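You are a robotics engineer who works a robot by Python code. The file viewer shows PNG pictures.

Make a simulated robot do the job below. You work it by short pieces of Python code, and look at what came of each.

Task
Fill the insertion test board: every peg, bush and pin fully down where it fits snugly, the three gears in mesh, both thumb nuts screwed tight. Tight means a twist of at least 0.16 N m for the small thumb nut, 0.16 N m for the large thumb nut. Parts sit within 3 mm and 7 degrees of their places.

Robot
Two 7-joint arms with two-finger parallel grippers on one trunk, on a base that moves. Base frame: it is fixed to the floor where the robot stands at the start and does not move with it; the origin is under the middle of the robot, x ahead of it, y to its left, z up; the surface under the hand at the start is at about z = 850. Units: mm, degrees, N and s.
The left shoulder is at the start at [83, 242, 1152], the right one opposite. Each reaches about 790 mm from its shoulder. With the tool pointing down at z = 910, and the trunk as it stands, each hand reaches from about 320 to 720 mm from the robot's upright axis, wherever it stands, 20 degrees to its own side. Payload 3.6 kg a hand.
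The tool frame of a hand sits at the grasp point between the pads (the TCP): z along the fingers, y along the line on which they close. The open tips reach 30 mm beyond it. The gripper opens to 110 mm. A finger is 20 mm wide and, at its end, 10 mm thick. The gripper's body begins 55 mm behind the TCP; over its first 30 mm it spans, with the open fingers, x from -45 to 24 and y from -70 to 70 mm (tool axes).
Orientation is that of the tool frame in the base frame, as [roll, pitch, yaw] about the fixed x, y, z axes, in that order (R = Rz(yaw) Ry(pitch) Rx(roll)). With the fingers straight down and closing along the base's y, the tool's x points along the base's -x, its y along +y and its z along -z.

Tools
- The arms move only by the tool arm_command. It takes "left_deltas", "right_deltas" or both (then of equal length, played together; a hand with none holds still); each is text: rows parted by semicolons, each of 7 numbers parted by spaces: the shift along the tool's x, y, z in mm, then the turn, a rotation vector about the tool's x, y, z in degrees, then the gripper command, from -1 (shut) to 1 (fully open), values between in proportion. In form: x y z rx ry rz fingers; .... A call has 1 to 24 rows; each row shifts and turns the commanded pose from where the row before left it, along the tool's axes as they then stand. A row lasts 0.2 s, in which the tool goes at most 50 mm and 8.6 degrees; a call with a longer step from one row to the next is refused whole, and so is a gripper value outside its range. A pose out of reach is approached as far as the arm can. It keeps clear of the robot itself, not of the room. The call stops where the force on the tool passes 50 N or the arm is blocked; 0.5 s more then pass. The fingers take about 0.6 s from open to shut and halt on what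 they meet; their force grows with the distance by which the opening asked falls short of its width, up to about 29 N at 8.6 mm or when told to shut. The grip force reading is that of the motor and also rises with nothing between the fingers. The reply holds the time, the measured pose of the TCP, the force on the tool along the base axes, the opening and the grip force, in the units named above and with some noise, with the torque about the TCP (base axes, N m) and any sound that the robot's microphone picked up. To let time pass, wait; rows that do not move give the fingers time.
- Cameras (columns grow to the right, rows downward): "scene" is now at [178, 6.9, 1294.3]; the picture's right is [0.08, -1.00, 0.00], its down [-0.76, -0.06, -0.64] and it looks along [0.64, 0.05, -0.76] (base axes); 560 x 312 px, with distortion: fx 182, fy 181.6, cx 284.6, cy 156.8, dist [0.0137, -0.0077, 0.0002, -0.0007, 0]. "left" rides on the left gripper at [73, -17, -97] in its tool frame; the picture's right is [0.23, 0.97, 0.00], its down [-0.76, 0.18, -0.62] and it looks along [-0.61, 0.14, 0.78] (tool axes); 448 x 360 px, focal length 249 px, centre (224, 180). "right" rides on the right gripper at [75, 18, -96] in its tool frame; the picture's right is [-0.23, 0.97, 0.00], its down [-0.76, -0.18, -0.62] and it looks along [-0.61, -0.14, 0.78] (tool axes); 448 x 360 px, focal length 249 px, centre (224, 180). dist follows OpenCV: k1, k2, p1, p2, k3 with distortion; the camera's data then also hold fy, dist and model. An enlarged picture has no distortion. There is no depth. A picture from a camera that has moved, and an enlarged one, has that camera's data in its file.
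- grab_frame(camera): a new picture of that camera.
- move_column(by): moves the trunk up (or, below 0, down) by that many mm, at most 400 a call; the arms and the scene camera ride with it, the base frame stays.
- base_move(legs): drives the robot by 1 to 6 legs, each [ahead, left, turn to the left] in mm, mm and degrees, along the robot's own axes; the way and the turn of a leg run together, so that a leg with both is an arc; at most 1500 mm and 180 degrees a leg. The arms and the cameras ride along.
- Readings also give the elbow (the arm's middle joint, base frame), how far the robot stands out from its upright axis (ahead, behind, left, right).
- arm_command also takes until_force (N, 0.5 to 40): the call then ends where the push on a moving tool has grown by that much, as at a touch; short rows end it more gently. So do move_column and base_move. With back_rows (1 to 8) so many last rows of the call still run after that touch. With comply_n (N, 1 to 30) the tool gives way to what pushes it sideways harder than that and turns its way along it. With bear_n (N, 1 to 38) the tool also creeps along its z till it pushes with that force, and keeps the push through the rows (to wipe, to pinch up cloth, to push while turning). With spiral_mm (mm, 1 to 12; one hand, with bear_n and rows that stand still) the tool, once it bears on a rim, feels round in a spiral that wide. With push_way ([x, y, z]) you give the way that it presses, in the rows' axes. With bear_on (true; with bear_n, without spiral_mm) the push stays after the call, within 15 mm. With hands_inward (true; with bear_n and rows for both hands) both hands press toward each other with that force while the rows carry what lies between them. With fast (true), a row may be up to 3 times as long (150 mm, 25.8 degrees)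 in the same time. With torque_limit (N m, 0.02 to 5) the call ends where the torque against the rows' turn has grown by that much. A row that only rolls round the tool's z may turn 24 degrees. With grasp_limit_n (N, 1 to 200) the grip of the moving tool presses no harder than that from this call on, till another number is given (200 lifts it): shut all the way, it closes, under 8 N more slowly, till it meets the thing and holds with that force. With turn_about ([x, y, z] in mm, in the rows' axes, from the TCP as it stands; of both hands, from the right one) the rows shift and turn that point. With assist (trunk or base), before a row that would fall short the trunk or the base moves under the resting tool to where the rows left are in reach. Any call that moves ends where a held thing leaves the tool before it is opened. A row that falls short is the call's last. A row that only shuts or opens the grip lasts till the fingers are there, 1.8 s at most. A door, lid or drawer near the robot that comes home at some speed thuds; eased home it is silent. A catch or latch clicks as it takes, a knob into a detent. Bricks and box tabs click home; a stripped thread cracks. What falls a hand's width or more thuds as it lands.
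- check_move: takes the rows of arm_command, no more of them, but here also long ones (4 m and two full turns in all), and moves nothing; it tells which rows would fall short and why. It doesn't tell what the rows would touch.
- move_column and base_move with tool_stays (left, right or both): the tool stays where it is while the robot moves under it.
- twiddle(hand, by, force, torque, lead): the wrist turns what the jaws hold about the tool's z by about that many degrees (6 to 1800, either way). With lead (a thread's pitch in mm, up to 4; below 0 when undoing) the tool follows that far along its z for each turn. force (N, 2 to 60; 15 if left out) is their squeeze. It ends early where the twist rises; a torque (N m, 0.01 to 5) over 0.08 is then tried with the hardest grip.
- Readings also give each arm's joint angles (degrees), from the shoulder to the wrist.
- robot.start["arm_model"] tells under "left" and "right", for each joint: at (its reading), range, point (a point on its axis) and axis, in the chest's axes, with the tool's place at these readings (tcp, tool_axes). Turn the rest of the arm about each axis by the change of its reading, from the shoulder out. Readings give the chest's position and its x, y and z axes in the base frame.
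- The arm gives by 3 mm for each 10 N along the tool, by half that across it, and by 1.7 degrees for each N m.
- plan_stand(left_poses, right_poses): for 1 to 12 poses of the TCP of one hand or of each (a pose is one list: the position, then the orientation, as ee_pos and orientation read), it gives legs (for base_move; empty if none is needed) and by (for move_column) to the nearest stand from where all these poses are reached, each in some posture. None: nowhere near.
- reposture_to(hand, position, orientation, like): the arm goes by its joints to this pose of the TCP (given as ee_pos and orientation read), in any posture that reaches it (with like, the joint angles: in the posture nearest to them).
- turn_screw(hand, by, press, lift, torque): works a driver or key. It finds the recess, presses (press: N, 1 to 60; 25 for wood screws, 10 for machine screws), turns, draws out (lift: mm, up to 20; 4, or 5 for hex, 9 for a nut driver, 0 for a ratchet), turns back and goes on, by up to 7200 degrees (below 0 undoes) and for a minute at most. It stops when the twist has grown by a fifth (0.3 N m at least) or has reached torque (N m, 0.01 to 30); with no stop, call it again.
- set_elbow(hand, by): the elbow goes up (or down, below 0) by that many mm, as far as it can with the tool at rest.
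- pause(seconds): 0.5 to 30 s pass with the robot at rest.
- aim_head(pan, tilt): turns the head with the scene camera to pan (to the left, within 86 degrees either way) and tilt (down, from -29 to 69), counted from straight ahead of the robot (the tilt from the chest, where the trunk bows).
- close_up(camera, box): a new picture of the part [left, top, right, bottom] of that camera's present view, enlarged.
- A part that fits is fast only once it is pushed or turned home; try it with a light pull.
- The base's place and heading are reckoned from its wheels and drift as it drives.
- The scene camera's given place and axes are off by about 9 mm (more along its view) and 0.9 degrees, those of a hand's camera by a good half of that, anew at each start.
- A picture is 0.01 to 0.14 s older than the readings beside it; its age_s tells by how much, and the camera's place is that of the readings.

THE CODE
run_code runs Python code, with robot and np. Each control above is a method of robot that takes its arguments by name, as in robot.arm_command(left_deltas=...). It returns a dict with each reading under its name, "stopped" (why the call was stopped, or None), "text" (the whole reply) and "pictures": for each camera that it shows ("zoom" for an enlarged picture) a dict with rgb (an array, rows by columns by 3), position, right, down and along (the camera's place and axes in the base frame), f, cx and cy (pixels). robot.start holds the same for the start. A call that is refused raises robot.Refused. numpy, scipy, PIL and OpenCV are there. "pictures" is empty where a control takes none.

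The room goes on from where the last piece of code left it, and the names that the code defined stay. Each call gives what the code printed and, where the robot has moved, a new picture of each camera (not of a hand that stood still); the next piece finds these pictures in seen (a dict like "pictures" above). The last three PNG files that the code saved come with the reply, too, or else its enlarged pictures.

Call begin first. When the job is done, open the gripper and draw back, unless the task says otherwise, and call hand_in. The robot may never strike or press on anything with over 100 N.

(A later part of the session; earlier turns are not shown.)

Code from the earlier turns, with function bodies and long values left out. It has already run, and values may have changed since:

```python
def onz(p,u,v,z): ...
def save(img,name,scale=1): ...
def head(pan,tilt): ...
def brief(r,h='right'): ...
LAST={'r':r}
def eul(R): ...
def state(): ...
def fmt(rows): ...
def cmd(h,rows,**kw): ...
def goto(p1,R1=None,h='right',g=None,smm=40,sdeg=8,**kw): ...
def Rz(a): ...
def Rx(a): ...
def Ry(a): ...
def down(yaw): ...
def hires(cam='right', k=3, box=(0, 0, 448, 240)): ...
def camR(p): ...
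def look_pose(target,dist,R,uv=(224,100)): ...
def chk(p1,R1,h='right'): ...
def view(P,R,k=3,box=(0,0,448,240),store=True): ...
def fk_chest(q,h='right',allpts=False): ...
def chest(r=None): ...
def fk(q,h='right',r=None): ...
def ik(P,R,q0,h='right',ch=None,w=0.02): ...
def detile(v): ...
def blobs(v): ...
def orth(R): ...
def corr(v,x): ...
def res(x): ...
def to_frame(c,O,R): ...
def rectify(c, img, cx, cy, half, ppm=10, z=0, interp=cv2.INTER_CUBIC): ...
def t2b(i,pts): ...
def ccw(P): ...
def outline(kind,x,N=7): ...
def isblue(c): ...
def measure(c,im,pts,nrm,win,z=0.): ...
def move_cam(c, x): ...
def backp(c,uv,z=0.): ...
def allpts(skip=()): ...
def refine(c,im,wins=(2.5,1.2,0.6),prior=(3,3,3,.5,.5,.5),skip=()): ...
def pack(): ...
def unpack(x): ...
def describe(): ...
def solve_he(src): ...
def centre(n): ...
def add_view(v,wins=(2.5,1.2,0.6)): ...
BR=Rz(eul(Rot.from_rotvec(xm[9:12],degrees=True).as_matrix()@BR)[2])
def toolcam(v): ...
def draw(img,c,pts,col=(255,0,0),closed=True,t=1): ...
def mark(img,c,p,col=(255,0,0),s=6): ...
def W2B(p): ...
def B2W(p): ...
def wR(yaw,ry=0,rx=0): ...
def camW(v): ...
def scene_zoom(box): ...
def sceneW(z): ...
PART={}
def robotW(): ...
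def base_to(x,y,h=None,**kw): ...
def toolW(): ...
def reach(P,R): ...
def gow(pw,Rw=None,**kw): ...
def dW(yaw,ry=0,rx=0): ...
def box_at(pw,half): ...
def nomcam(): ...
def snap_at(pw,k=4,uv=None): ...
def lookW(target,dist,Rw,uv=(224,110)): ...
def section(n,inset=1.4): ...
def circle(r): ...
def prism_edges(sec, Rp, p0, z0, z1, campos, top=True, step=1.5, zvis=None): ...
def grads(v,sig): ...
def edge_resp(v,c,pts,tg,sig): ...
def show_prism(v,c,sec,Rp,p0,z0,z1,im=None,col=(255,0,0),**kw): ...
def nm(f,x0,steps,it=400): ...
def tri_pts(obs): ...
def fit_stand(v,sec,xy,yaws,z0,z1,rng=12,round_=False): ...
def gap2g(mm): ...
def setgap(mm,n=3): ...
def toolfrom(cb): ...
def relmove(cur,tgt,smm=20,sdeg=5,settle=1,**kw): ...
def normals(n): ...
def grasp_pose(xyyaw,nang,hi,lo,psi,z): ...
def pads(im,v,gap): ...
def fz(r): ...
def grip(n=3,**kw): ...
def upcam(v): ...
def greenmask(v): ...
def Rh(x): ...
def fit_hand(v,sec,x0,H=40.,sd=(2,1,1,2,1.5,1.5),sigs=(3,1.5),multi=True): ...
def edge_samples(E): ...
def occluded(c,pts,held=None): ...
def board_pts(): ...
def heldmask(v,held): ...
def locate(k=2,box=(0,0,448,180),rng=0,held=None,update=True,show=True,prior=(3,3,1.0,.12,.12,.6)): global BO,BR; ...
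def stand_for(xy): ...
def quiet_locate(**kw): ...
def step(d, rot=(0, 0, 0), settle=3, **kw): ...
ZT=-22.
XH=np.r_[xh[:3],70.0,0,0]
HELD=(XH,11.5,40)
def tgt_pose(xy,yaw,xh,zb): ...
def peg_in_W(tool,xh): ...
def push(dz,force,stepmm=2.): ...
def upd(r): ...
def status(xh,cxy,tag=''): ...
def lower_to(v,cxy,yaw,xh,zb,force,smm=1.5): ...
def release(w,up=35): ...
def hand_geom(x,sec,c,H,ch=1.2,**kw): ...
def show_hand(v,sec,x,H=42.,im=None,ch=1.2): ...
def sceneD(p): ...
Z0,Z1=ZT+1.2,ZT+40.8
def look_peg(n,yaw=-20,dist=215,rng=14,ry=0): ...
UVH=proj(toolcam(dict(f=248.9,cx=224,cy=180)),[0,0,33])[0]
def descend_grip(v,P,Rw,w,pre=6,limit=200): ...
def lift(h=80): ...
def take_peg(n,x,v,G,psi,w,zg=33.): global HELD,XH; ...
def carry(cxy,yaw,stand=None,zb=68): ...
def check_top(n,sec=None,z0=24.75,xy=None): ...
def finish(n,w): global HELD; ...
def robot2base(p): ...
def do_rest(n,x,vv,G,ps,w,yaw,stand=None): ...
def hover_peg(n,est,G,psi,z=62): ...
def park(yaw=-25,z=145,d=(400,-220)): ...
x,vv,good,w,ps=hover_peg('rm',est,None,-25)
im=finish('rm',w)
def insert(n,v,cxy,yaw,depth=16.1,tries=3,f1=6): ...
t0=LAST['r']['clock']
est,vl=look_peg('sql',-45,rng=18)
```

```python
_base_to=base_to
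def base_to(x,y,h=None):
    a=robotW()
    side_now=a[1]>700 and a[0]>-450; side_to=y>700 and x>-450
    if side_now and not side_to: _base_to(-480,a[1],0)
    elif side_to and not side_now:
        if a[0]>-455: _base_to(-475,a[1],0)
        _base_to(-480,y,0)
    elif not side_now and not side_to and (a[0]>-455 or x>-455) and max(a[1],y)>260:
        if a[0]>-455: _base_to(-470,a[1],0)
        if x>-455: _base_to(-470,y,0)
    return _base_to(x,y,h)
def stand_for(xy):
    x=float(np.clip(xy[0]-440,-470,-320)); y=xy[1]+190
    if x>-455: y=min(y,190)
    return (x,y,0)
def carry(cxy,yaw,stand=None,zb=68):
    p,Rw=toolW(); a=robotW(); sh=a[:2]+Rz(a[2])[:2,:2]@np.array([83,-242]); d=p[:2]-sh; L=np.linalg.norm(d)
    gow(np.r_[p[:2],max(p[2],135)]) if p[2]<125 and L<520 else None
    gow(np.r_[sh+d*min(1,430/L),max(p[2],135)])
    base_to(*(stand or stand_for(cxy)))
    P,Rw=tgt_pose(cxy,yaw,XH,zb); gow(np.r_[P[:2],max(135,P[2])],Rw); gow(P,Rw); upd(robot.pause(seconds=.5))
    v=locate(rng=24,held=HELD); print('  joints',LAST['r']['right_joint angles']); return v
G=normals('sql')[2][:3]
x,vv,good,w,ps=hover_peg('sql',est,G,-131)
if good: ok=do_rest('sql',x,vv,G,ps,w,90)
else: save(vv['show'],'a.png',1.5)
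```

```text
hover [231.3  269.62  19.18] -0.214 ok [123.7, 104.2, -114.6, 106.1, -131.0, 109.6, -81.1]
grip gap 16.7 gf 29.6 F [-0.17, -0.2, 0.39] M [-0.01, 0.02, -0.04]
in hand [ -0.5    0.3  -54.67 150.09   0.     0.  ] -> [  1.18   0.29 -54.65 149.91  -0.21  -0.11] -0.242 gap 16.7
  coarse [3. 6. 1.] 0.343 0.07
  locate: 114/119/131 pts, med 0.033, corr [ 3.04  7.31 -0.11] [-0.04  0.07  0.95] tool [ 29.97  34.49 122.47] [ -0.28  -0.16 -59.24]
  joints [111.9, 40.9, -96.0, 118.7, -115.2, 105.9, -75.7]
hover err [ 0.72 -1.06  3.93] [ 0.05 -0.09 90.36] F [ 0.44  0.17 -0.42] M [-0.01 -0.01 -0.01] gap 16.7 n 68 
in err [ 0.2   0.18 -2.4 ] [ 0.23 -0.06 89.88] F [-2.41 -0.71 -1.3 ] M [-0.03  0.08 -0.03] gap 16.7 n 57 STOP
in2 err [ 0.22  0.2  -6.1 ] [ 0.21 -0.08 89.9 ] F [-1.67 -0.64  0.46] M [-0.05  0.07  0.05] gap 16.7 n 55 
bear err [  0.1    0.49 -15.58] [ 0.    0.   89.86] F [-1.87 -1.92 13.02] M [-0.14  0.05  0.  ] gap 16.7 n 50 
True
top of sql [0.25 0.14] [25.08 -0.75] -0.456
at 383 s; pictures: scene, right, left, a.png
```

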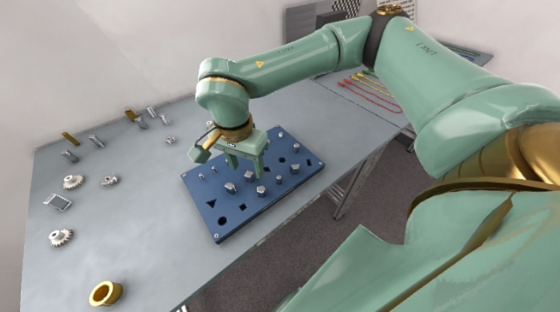

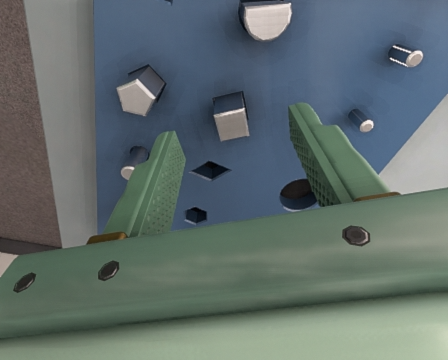

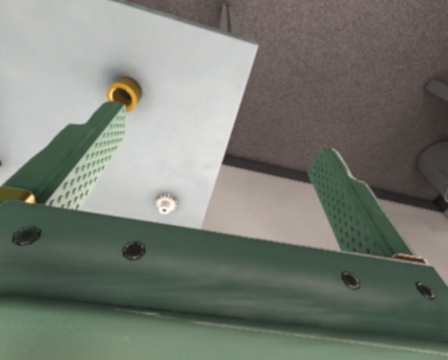

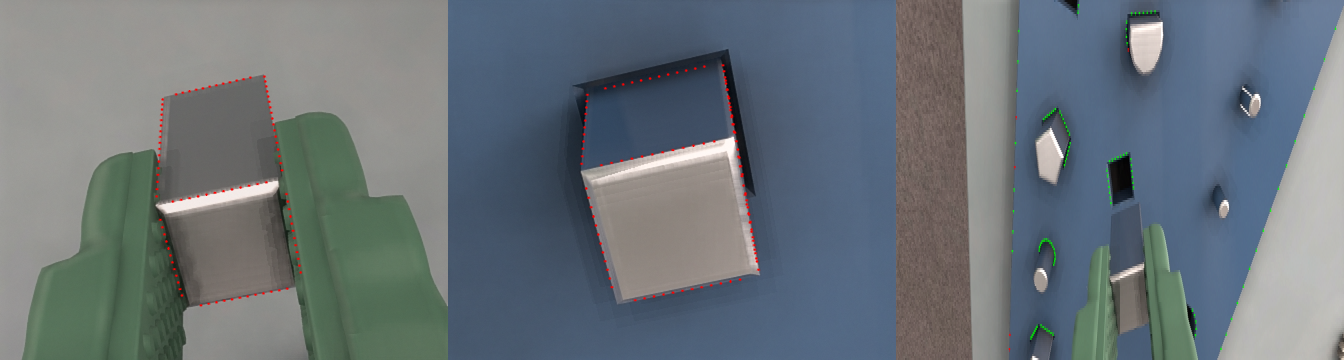

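```python
def opts(n,est):
    out=[]
    for a in normals(n):
        ps=(a[0]+est[2]-90)%180-180; out.append((a[0],round(a[1]-a[2],1),round(ps,1),'ins',round(((ps-est[2])+200)%360-200,1)))
    return out
park(-70,150,(340,-330)); base_to(-130,840,0)
est,vl=look_peg('rect',-80,rng=18); save(vl['show'],'a.png',1.3); print(opts('rect',est),LAST['r']['right_joint angles'])
```

```text
rect [266.94 426.99 164.94] [(np.float64(-0.271), array([266.9, 427. , 164.9])), (np.float64(-0.271), array([266.9, 427. , 164.9])), (np.float64(-0.205), array([268.2, 427.3, 176.2])), (np.float64(-0.204), array([268.2, 427.3,  -3.8]))]
[(149.8, 24.0, np.float64(-135.3), 'ins', np.float64(59.8)), (-120.06, 12.0, np.float64(-45.1), 'ins', np.float64(149.9)), (-30.11, 24.0, np.float64(-135.2), 'ins', np.float64(59.9)), (59.93, 12.0, np.float64(-45.1), 'ins', np.float64(149.9))] [114.3, 80.0, -102.1, 118.3, -122.7, 109.9, -97.3]
at 398 s; pictures: scene, right, left, a.png
```

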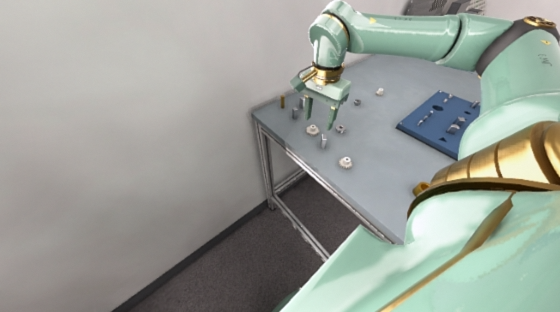

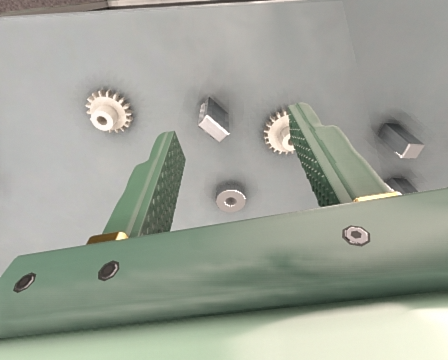

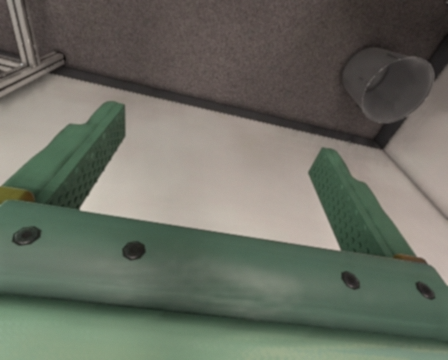

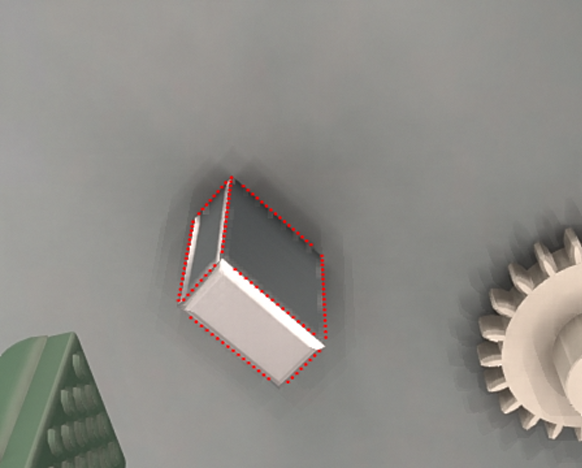

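```python
G=normals('rect')[1][:3]
x,vv,good,w,ps=hover_peg('rect',est,G,-45)
if good: ok=do_rest('rect',x,vv,G,ps,w,180)
else: save(vv['show'],'a.png',1.5)
```

```text
hover [266.8  426.71 162.53] -0.285 ok [108.9, 84.3, -104.4, 117.9, -123.6, 101.9, -132.5]
grip gap 11.0 gf 29.3 F [0.14, 0.24, 0.4] M [-0.01, -0.01, -0.03]
in hand [ -0.5    0.3  -55.23 210.06   0.     0.  ] -> [  1.69   0.8  -54.96 210.32  -0.14  -0.61] -0.22 gap 11.0
  coarse [ 7.5 10.5  1. ] 0.462 0.072
  locate: 122/134/159 pts, med 0.032, corr [ 6.92 10.83  0.31] [ 0.07 -0.08  0.78] tool [ -23.26 -125.56  123.4 ] [ -0.18  -0.02 -29.18]
  joints [106.4, 44.0, -90.7, 115.5, -120.8, 111.6, -115.6]
hover err [-1.04 -0.77  3.75] [ -0.21   0.12 179.87] F [-0.01  0.11 -1.05] M [ 0.03  0.   -0.01] gap 11.0 n 73 
in err [ 0.69  1.07 -1.64] [  0.02   0.05 179.74] F [-0.53 -1.62 -0.2 ] M [-0.08  0.06 -0.03] gap 11.0 n 67 STOP
in2 err [ 0.7   0.57 -5.86] [ -0.12  -0.   179.91] F [-0.67 -0.75  0.05] M [-0.04  0.08  0.01] gap 11.0 n 70 
bear err [  0.52   0.77 -16.19] [  0.1    0.27 179.88] F [-1.98 -1.95 13.25] M [-0.14  0.08  0.05] gap 11.0 n 60 
True
top of rect [0.06 0.1 ] [25.07 -0.12] -0.413
at 433 s; pictures: scene, right, left, a.png
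```

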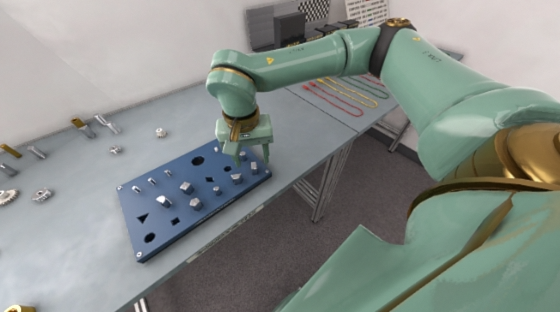

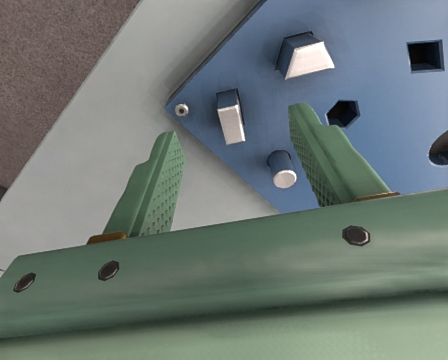

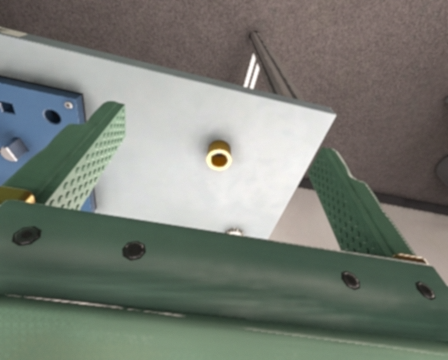

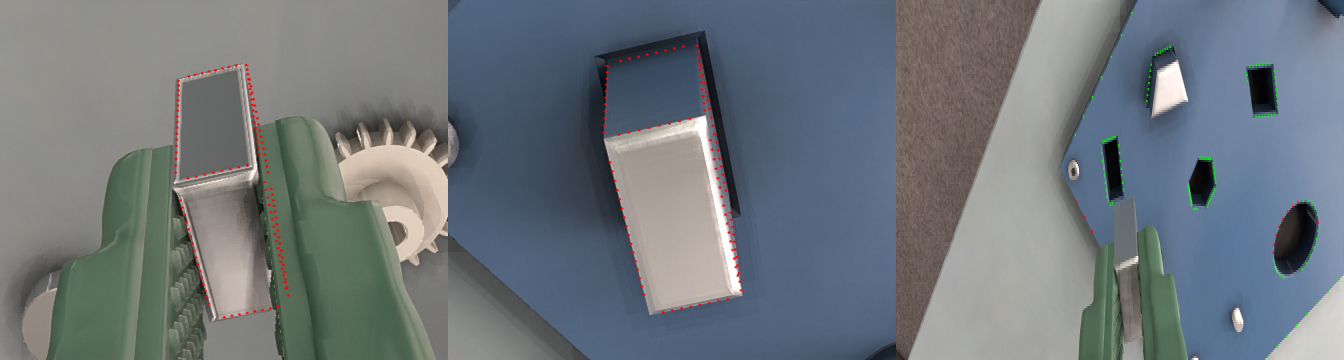

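```python
import inspect
def take_peg(n,x,v,G,psi,w,zg=33.):
    global HELD,XH
    P,Rw,ps=grasp_pose(x,*G,psi,zg) if G else (np.r_[x[:2],zg],dW(psi),psi)
    zt=descend_grip(v,P,Rw,w); r=lift()
    vh=snap_at(None,3.5,uv=UVH)
    rel=Rz(-ps)@np.r_[x[:2]-P[:2],0]
    x0=np.array([rel[0],rel[1]+.25,ZT-zt,(x[2]-ps) if G else 0,0,0])
    xh,e=fit_hand(vh,section(n),x0,H=42,sd=(2,.2,.6,1.5 if G else .01,.5,.7)); print('in hand',x0,'->',xh,round(e,3),'gap',r['right_finger_gap'])
    vh['show']=show_hand(vh,section(n),xh)
    XH=np.r_[xh[:3],x0[3],0,0]; HELD=(XH,np.linalg.norm(section(n)[0],axis=1).max(),42); return vh,xh,x0
def ahead():
    a=robotW(); return a[0]+LAST['r']['stands out'][0]
park(-70,150,(340,-330)); base_to(0,840,0)
WV=[]
for P,yaw,ry in (([390,470,150],-70,-10),([400,330,150],-60,-10)):
    gow(P,dW(yaw,ry)); upd(robot.pause(seconds=.5)); print(robotW(),ahead(),LAST['r']['right_joint angles'])
    v=hires('right',3,(0,0,448,240)); v['im']=detile(v); v['cb']=camW(v); WV.append(v)
save(np.vstack([np.clip(v['im'][:620]*1.15,0,255).astype(np.uint8) for v in WV]),'a.png')
```

```text
[  8.66 836.43  -0.23] 450.66297029625144 [112.7, 78.2, -90.9, 129.7, -134.9, 127.6, -105.0]
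[  8.66 836.43  -0.23] 457.66297029625144 [111.8, 91.5, -90.2, 113.6, -138.7, 123.1, -142.3]
at 451 s; pictures: scene, right, left, a.png
```

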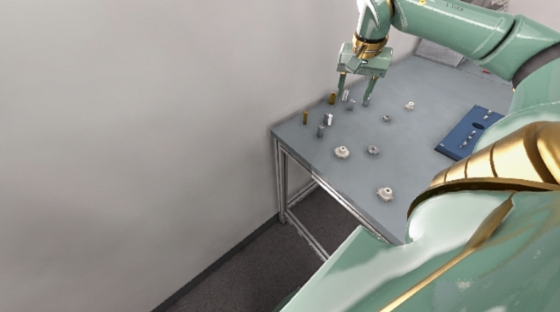

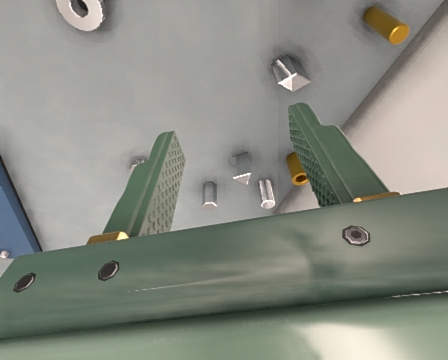

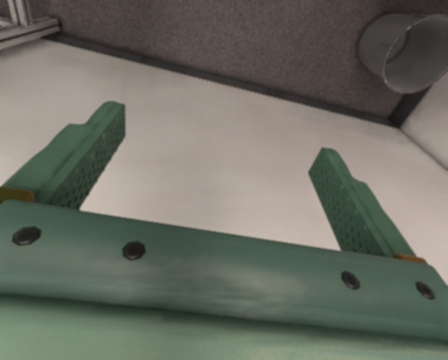

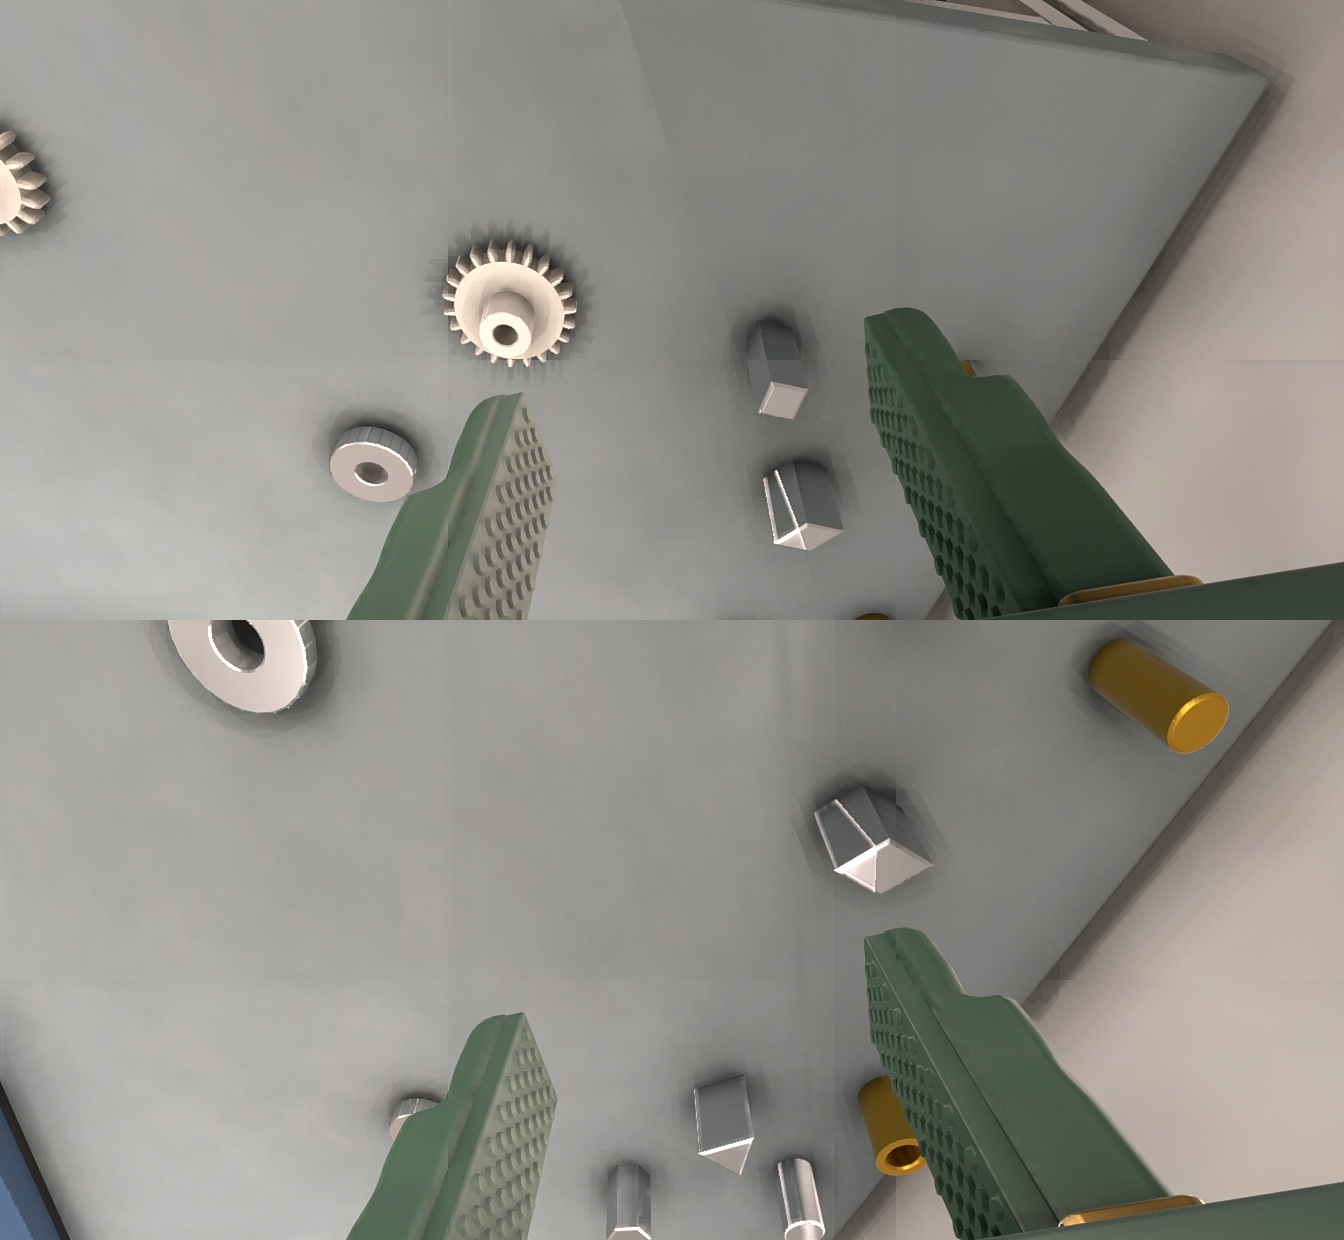

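```python
c=WV[0]['cb']; print('edge',onz(c,1268,80,ZT),onz(c,1055,415,ZT)); print('sqs',onz(c,783,400,20),'rhom',onz(c,808,536,20),'gearL',onz(c,510,300,-14),'nutL',onz(c,372,471,-10))
c=WV[1]['cb']; print('edge',onz(c,1330,2,ZT),onz(c,1025,1005-620,ZT),onz(c,835,1235-620,ZT))
print('pin base',onz(c,1119,668-620,ZT),'rhom',onz(c,883,866-620,20),'tri',onz(c,731,1153-620,20),'hex',onz(c,630,1180-620,ZT),'rl',onz(c,795,1170-620,ZT),'bushS',onz(c,880,1094-620,ZT))
for z in (20,25,30,35): print(z,'pin top',onz(c,1197,722-620,z),'bush top',onz(c,900,1157-620,z))
PART['sqs']=onz(WV[0]['cb'],783,400,20)[:2]
est,vl=look_peg('sqs',-60,rng=10); save(vl['show'],'a.png',1.3); print(opts('sqs',est),LAST['r']['right_joint angles'],ahead())
```

```text
edge [575.37 497.32 -22.  ] [573.8  366.57 -22.  ]
sqs [439.07 393.91  20.  ] rhom [466.05 325.45  20.  ] gearL [341.37 403.58 -14.  ] nutL [280.8  319.52 -10.  ]
edge [574.26 412.17 -22.  ] [573.36 272.41 -22.  ] [568.4  103.95 -22.  ]
pin base [522.96 384.89 -22.  ] rhom [465.56 326.06  20.  ] tri [465.91 195.91  20.  ] hex [441.77 120.96 -22.  ] rl [522.36 150.43 -22.  ] bushS [538.92 210.38 -22.  ]
20 pin top [526.02 384.36  20.  ] bush top [537.   212.25  20.  ]
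25 pin top [522.26 384.89  25.  ] bush top [532.98 216.85  25.  ]
30 pin top [518.5  385.42  30.  ] bush top [528.96 221.44  30.  ]
35 pin top [514.74 385.94  35.  ] bush top [524.95 226.04  35.  ]
sqs [439.69 394.39  -7.15] [(np.float64(-0.197), array([439.7, 394.4,  -7.2])), (np.float64(-0.196), array([439.7, 394.4,  82.7])), (np.float64(-0.196), array([439.7, 394.4,  82.9])), (np.float64(-0.196), array([439.7, 394.4,  82.8]))]
[(179.96, 14.1, np.float64(-97.2), 'ins', np.float64(-90.0)), (-90.15, 14.1, np.float64(-7.3), 'ins', np.float64(-0.2)), (-0.03, 14.1, np.float64(-97.2), 'ins', np.float64(-90.0)), (89.93, 14.1, np.float64(-7.2), 'ins', np.float64(-0.1))] [105.3, 79.5, -93.1, 109.6, -124.6, 111.4, -126.5] 501.66297029625144
at 453 s; pictures: scene, right, a.png
```

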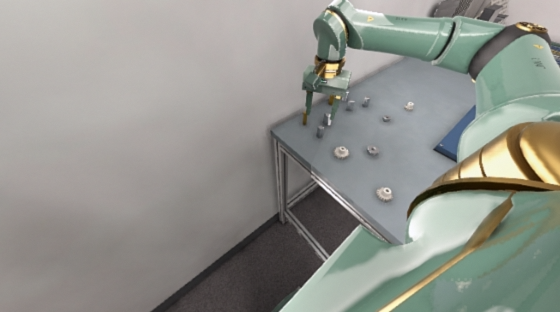

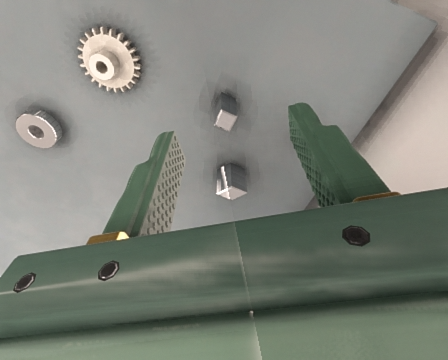

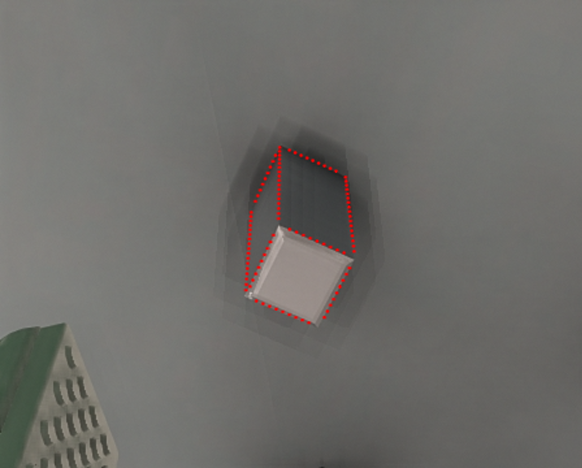

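```python
PART.update(rhom=np.array([466,326.]),tri=np.array([466,196.]),hex=np.array([442,121.]),rl=np.array([522,150.]),bushS=np.array([539,210.]),pin=np.array([523,385.]),gearL=np.array([341,403.]),nutL=np.array([281,320.]))
G=normals('sqs')[0][:3]
x,vv,good,w,ps=hover_peg('sqs',est,G,-97); print(ahead())
if good: ok=do_rest('sqs',x,vv,G,ps,w,90)
else: save(vv['show'],'a.png',1.5)
```

```text
hover [438.34 392.99  -8.81] -0.269 ok [96.2, 80.3, -90.8, 107.1, -124.1, 103.4, -88.6]
500.66297029625144
grip gap 12.6 gf 28.5 F [0.09, 0.38, 0.75] M [0.0, -0.04, 0.01]
in hand [  0.     0.25 -54.81  90.04   0.     0.  ] -> [ -0.07   0.23 -55.1   90.27  -1.18   0.36] -0.246 gap 12.6
  coarse [4.5 9.  1. ] 0.374 0.076
  locate: 205/247/278 pts, med 0.044, corr [3.61 8.69 0.28] [-0.02  0.07  1.34] tool [-23.45  90.5  122.94] [-0.03  0.22  1.33]
  joints [105.2, 46.3, -89.7, 116.9, -121.8, 112.3, -146.5]
hover err [ 0.73 -0.18  4.33] [-0.29 -0.03 89.83] F [-0.42 -0.21 -0.58] M [ 0.04 -0.02  0.01] gap 12.6 n 118 
in err [ 0.18  0.32 -2.36] [ 0.57 -0.23 89.84] F [-0.76 -1.52 -0.1 ] M [-0.04  0.04 -0.01] gap 12.6 n 109 STOP
in2 err [ 0.11  0.35 -6.71] [ 0.57 -0.15 89.82] F [-0.26 -1.14 -0.12] M [-0.09 -0.04  0.02] gap 12.6 n 104 
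bear err [  0.12   0.34 -16.05] [ 0.26 -0.   89.81] F [-1.79 -2.09 13.46] M [-0.11  0.03  0.05] gap 12.6 n 92 
True
top of sqs [-0.06  0.21] [25.46 -1.4 ] -0.399
at 489 s; pictures: scene, right, left, a.png
```

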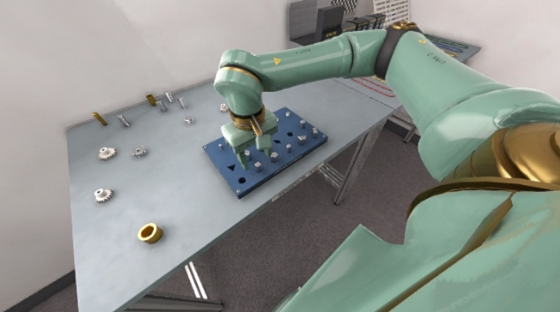

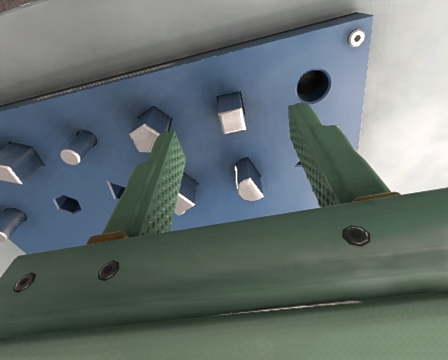

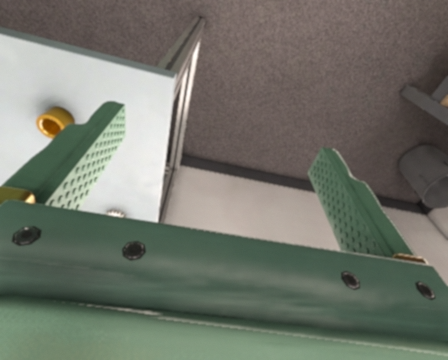

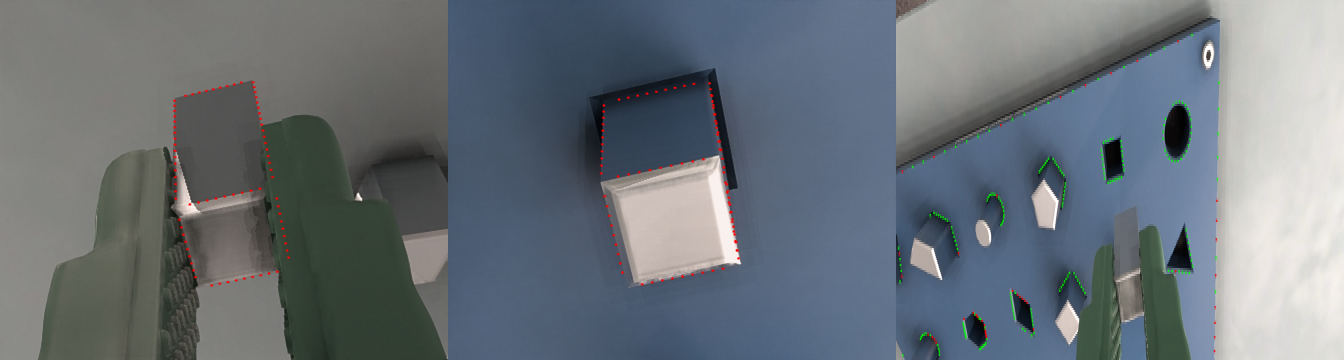

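```python
park(-70,150,(340,-330)); base_to(20,840,0)
est,vl=look_peg('rhom',-65,rng=16); save(vl['show'],'a.png',1.3); print(opts('rhom',est),LAST['r']['right_joint angles'],ahead())
```

```text
rhom [464.34 335.7  180.31] [(np.float64(-0.285), array([464.3, 335.7, 180.3])), (np.float64(-0.284), array([464.3, 335.7, 180.4])), (np.float64(-0.284), array([464.3, 335.7,   0.3])), (np.float64(-0.226), array([464.9, 336.2,   5.5]))]
[(140.81, 15.5, np.float64(-128.9), 'ins', np.float64(50.8)), (-101.11, 15.5, np.float64(-10.8), 'ins', np.float64(-191.1)), (-39.11, 15.5, np.float64(-128.8), 'ins', np.float64(50.9)), (78.92, 15.5, np.float64(-10.8), 'ins', np.float64(-191.1))] [99.4, 79.5, -86.3, 96.9, -127.7, 114.0, -136.2] 539.8361460420393
at 504 s; pictures: scene, right, left, a.png
```

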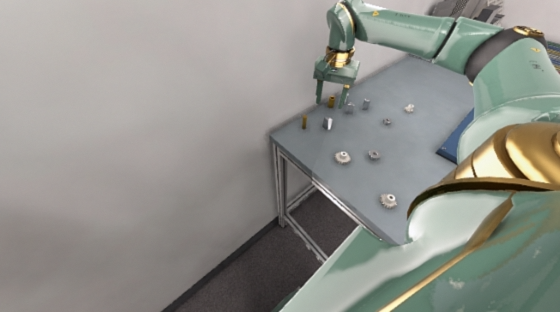

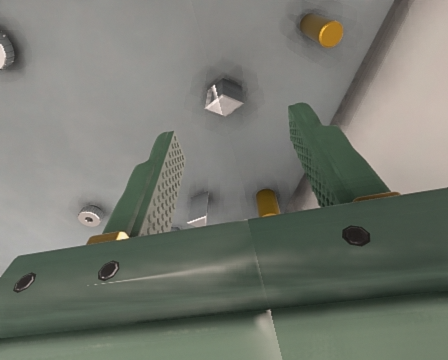

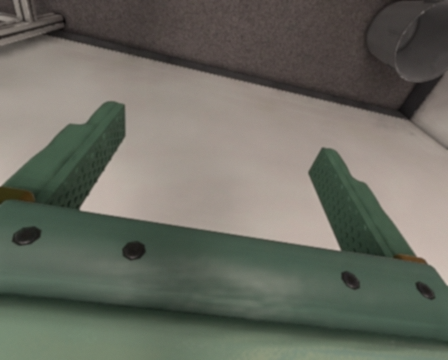

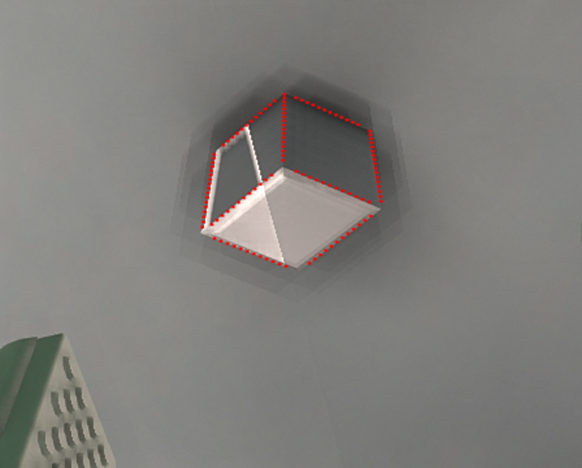

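```python
PART['rhom']=est[:2].copy()
park(-60,200,(380,-330)); base_to(-480,840,0)
a=robotW(); P=W2B([a[0]+430,a[1]-260,280]); R=BR@dW(-10)
gow([a[0]+430,a[1]-260,280],dW(-30))
qB,e=ik(P,R,[105,50,-104,105,115,-95,100],w=0.05); print(qB,e,LAST['r']['right_joint angles'])
r=upd(robot.reposture_to(hand='right',position=[float(x) for x in P],orientation=[float(x) for x in eul(R)],like=[float(x) for x in qB])); brief(r); print(r['right_joint angles'],r['stands out'])
```

```text
[ 140.31   51.79 -105.65  108.67  160.03 -121.42  106.44] 0.07479694486144589 [122.6, 52.7, -82.5, 108.5, -122.1, 140.2, -144.7]
t 519.2 stop None right pos [409.6, 502.6, 1152.9] ori [180.0, -0.2, 146.9] F [-0.1, 0.0, 0.6] M [0.01, 0.02, -0.01] gap 59.9 gf 0.1 base [117.3, 912.1, -24.1]
[141.6, 51.7, -107.6, 108.7, 159.9, -120.2, 105.0] [488.0, 325.0, 600.0, 541.0]
at 519 s; pictures: scene, right, left
```

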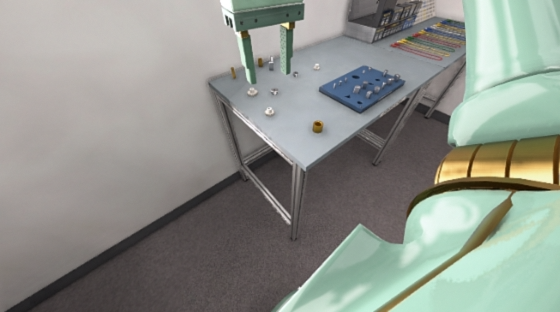

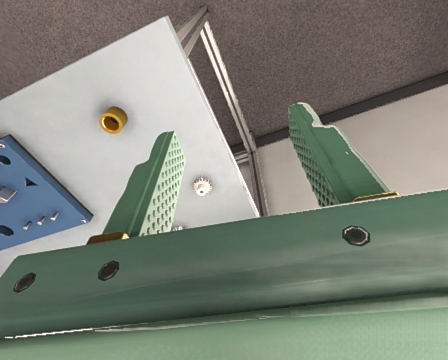

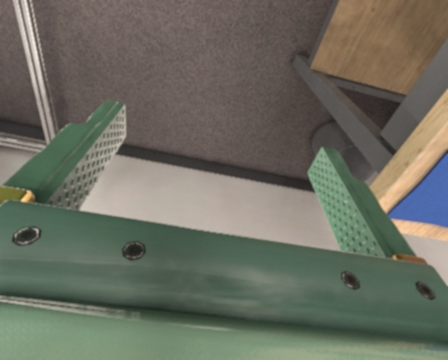

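```python
a=robotW(); gow([a[0]+430,a[1]-260,180]); print(LAST['r']['right_joint angles'])
gow([a[0]+444,a[1]-504,125],dW(-11)); print(LAST['r']['right_joint angles'],ahead()-toolW()[0][0])
gow([a[0]+370,a[1]-450,145],dW(-11)); print(LAST['r']['right_joint angles'],ahead()-toolW()[0][0])
base_to(20,840,0)
est,vl=look_peg('rhom',-11,rng=12); print(opts('rhom',est),LAST['r']['right_joint angles'],ahead())
G=normals('rhom')[1][:3]
x,vv,good,w,ps=hover_peg('rhom',est,G,-11); print(ahead(),ps)
save(np.hstack([vl['show'],vv['show']]),'a.png',1.3)
```

```text
[127.9, 55.8, -107.4, 117.4, 140.5, -107.2, 102.3]
[118.1, 79.7, -105.3, 95.3, 130.6, -113.1, 62.8] 66.90521131323524
[121.8, 90.1, -101.9, 118.3, 136.2, -121.8, 80.4] 59.1857373794778
rhom [463.12 327.3   -1.09] [(np.float64(-0.271), array([463.1, 327.3,  -1.1])), (np.float64(-0.271), array([463.1, 327.3, 178.9])), (np.float64(-0.271), array([463.1, 327.3, 179. ])), (np.float64(-0.271), array([463.1, 327.3,  -0.8]))]
[(140.81, 15.5, np.float64(-130.3), 'ins', np.float64(-129.2)), (-101.11, 15.5, np.float64(-12.2), 'ins', np.float64(-11.1)), (-39.11, 15.5, np.float64(-130.2), 'ins', np.float64(-129.1)), (78.92, 15.5, np.float64(-12.2), 'ins', np.float64(-11.1))] [113.3, 81.1, -103.2, 102.6, 126.8, -109.1, 65.3] 527.5384402229834
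hover [463.13 327.52  -1.83] -0.287 ok [107.0, 79.6, -103.6, 96.5, 121.5, -100.0, 58.0]
539.5384402229834 -12.199858779567478
at 535 s; pictures: scene, right, left, a.png
```

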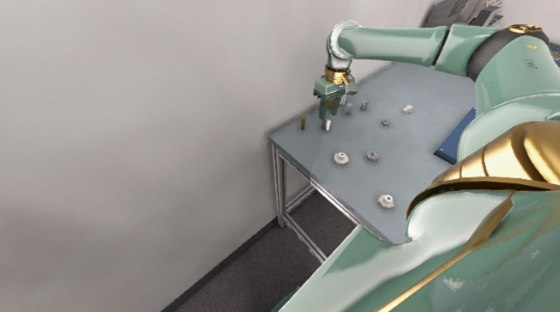

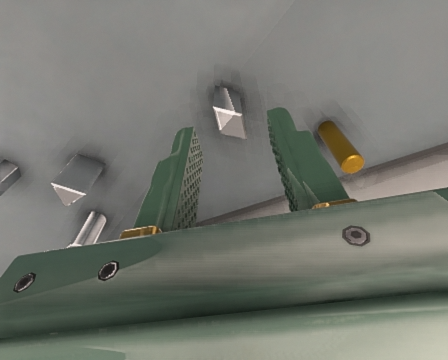

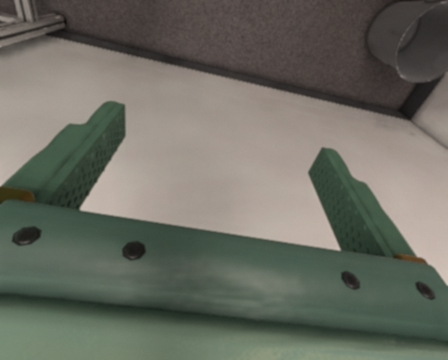

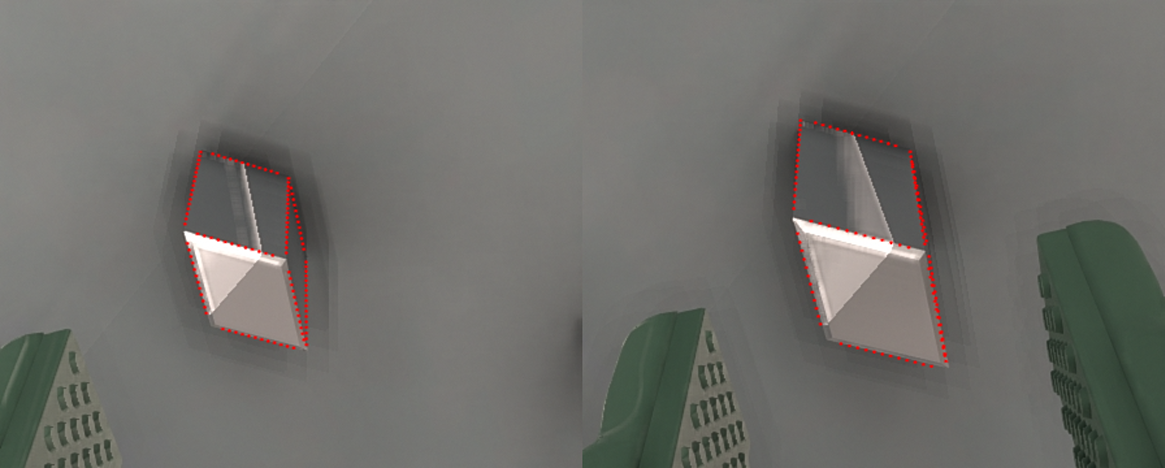

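```python
ok=do_rest('rhom',x,vv,G,ps,w,0)
```

```text
grip gap 14.3 gf 28.9 F [0.1, -0.38, 0.18] M [0.04, 0.01, -0.04]
in hand [ -0.     0.24 -55.83  11.11   0.     0.  ] -> [ -0.03   0.13 -55.81   9.86  -0.28   0.18] -0.211 gap 14.3
  coarse [13.5  7.5  2. ] 0.344 0.068
  locate: 149/154/168 pts, med 0.036, corr [14.43  9.31 -0.39] [-0.02 -0.06  1.5 ] tool [ 43.72 -17.44 123.97] [ 0.07  0.05 -9.51]
  joints [111.1, 46.1, -97.7, 118.3, 130.1, -104.9, 115.8]
hover err [-0.    2.64  3.62] [-0.37 -0.18  0.04] F [-0.1  -0.17 -0.55] M [ 0.02  0.01 -0.03] gap 14.3 n 113 
in err [ 0.74 -1.12 -1.85] [ 0.53 -0.06  0.02] F [-1.14  0.8   0.1 ] M [0.03 0.03 0.02] gap 14.3 n 97 STOP
in2 err [ 0.31 -0.47 -6.81] [ 0.58 -0.13  0.09] F [-0.75  1.46 -0.12] M [0.09 0.01 0.03] gap 14.3 n 103 
bear err [  0.36   0.08 -15.48] [ 1.13 -0.07  0.05] F [-0.61  0.06 14.3 ] M [-0.05  0.08 -0.01] gap 14.3 n 73 
True
top of rhom [0.19 0.17] [25.15 -0.57] -0.463
at 567 s; pictures: scene, right, left, a.png
```

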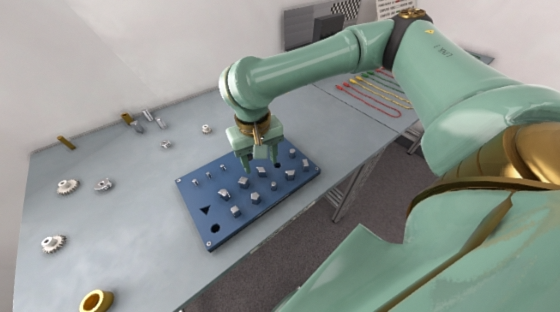

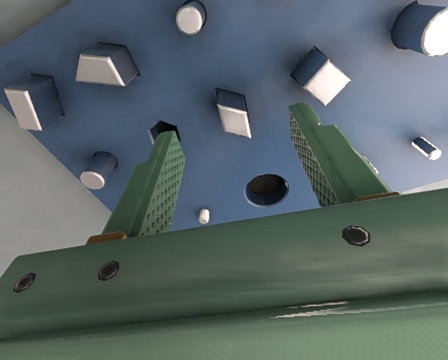

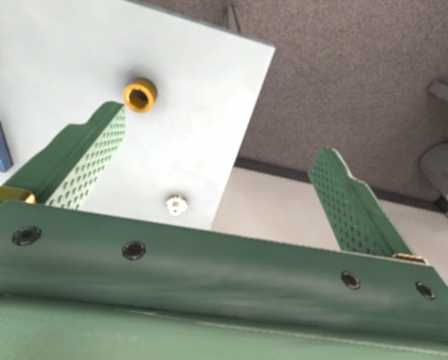

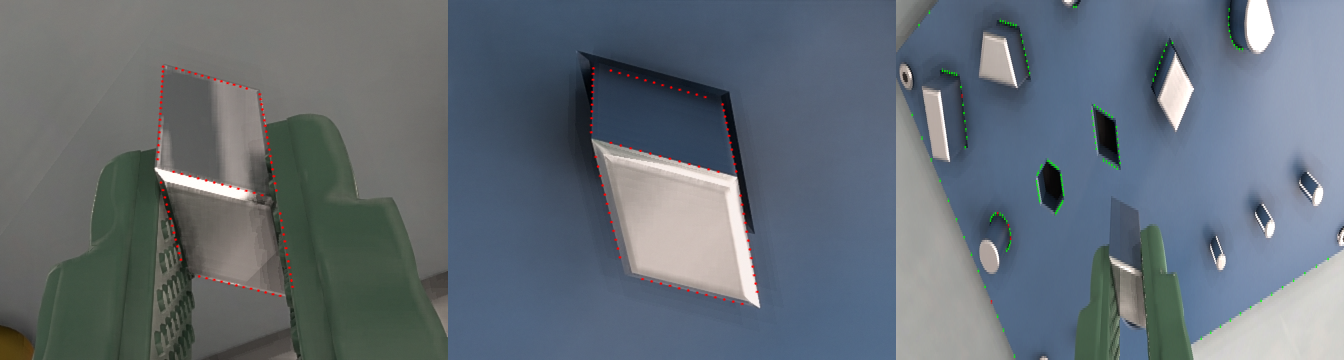

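```python
park(-10,150,(300,-430)); print(LAST['r']['stands out'],LAST['r']['right_joint angles']); base_to(90,825,0)
est,vl=look_peg('tri',-10,rng=18); save(vl['show'],'a.png',1.3); print(opts('tri',est),LAST['r']['right_joint angles'],ahead())
```

```text
[381.0, 316.0, 600.0, 618.0] [119.0, 102.2, -94.3, 133.2, 143.6, -129.1, 88.5]
tri [465.29 203.8   23.69] [(np.float64(-0.316), array([465.3, 203.8,  23.7])), (np.float64(-0.316), array([465.3, 203.8,  23.7])), (np.float64(-0.315), array([465.3, 203.8,  23.8])), (np.float64(-0.315), array([465.3, 203.8,  23.7]))]
[(-135.09, 21.1, np.float64(-21.4), 'ins', np.float64(-45.1)), (-15.09, 21.1, np.float64(-81.4), 'ins', np.float64(-105.1)), (104.91, 21.1, np.float64(-141.4), 'ins', np.float64(-165.1))] [115.0, 96.8, -100.6, 89.7, 125.9, -115.2, 41.7] 506.61022554083706
at 584 s; pictures: scene, right, left, a.png
```

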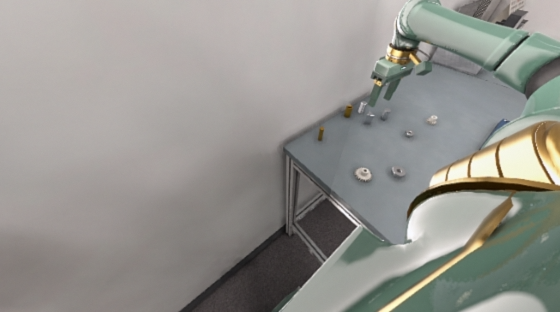

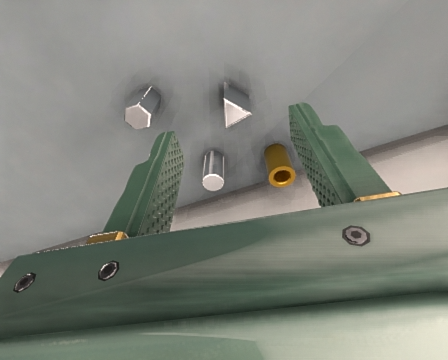

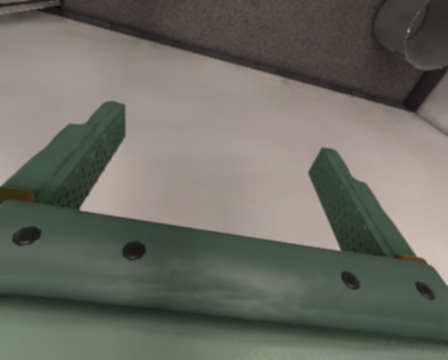

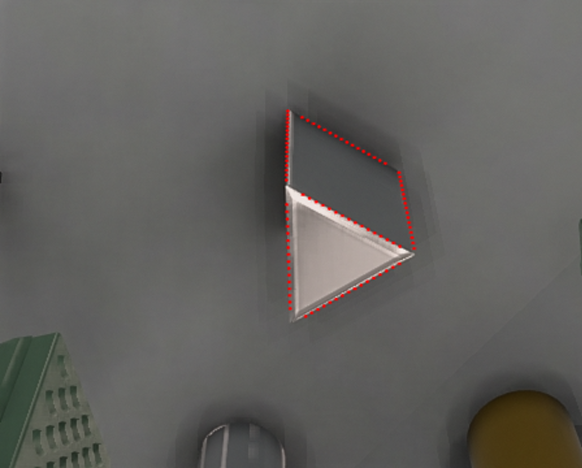

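```python
G=normals('tri')[0][:3]
x,vv,good,w,ps=hover_peg('tri',est,G,-21); print(ahead())
if good and ahead()<560: ok=do_rest('tri',x,vv,G,ps,w,0)
else: save(vv['show'],'a.png',1.5)
```

```text
hover [464.56 203.89  22.87] -0.342 ok [109.1, 93.8, -103.4, 86.2, 122.0, -103.3, 46.7]
518.6102255408371
grip gap 19.7 gf 29.2 F [0.34, -0.65, 0.58] M [0.0, -0.06, 0.01]
in hand [  0.    -3.28 -55.07  45.09   0.     0.  ] -> [ -1.07  -3.18 -55.51  43.84  -0.1    0.01] -0.269 gap 19.7
  coarse [12.   7.5  1. ] 0.331 0.074
  locate: 120/146/155 pts, med 0.051, corr [12.09  7.11  0.68] [0.17 0.1  0.98] tool [ 43.85 143.45 123.41] [ -0.1    0.17 -44.31]
  joints [109.5, 19.8, -94.4, 103.8, 131.3, -105.0, 160.8]
hover err [1.33 0.35 4.4 ] [ 0.08 -0.21  0.27] F [ 0.06  0.25 -0.44] M [-0.01  0.   -0.02] gap 19.7 n 79 
in err [ 0.41  0.04 -4.61] [-0.19 -0.21 -0.2 ] F [-0.76  0.33 -0.14] M [ 0.01  0.07 -0.02] gap 19.7 n 73 
bear err [  0.55   0.45 -15.91] [-0.25 -0.33 -0.19] F [-1.21 -1.8  12.98] M [-0.11  0.11 -0.05] gap 19.7 n 68 
True
top of tri [0.45 0.37] [25.09 -0.07] -0.397
at 619 s; pictures: scene, right, left, a.png
```

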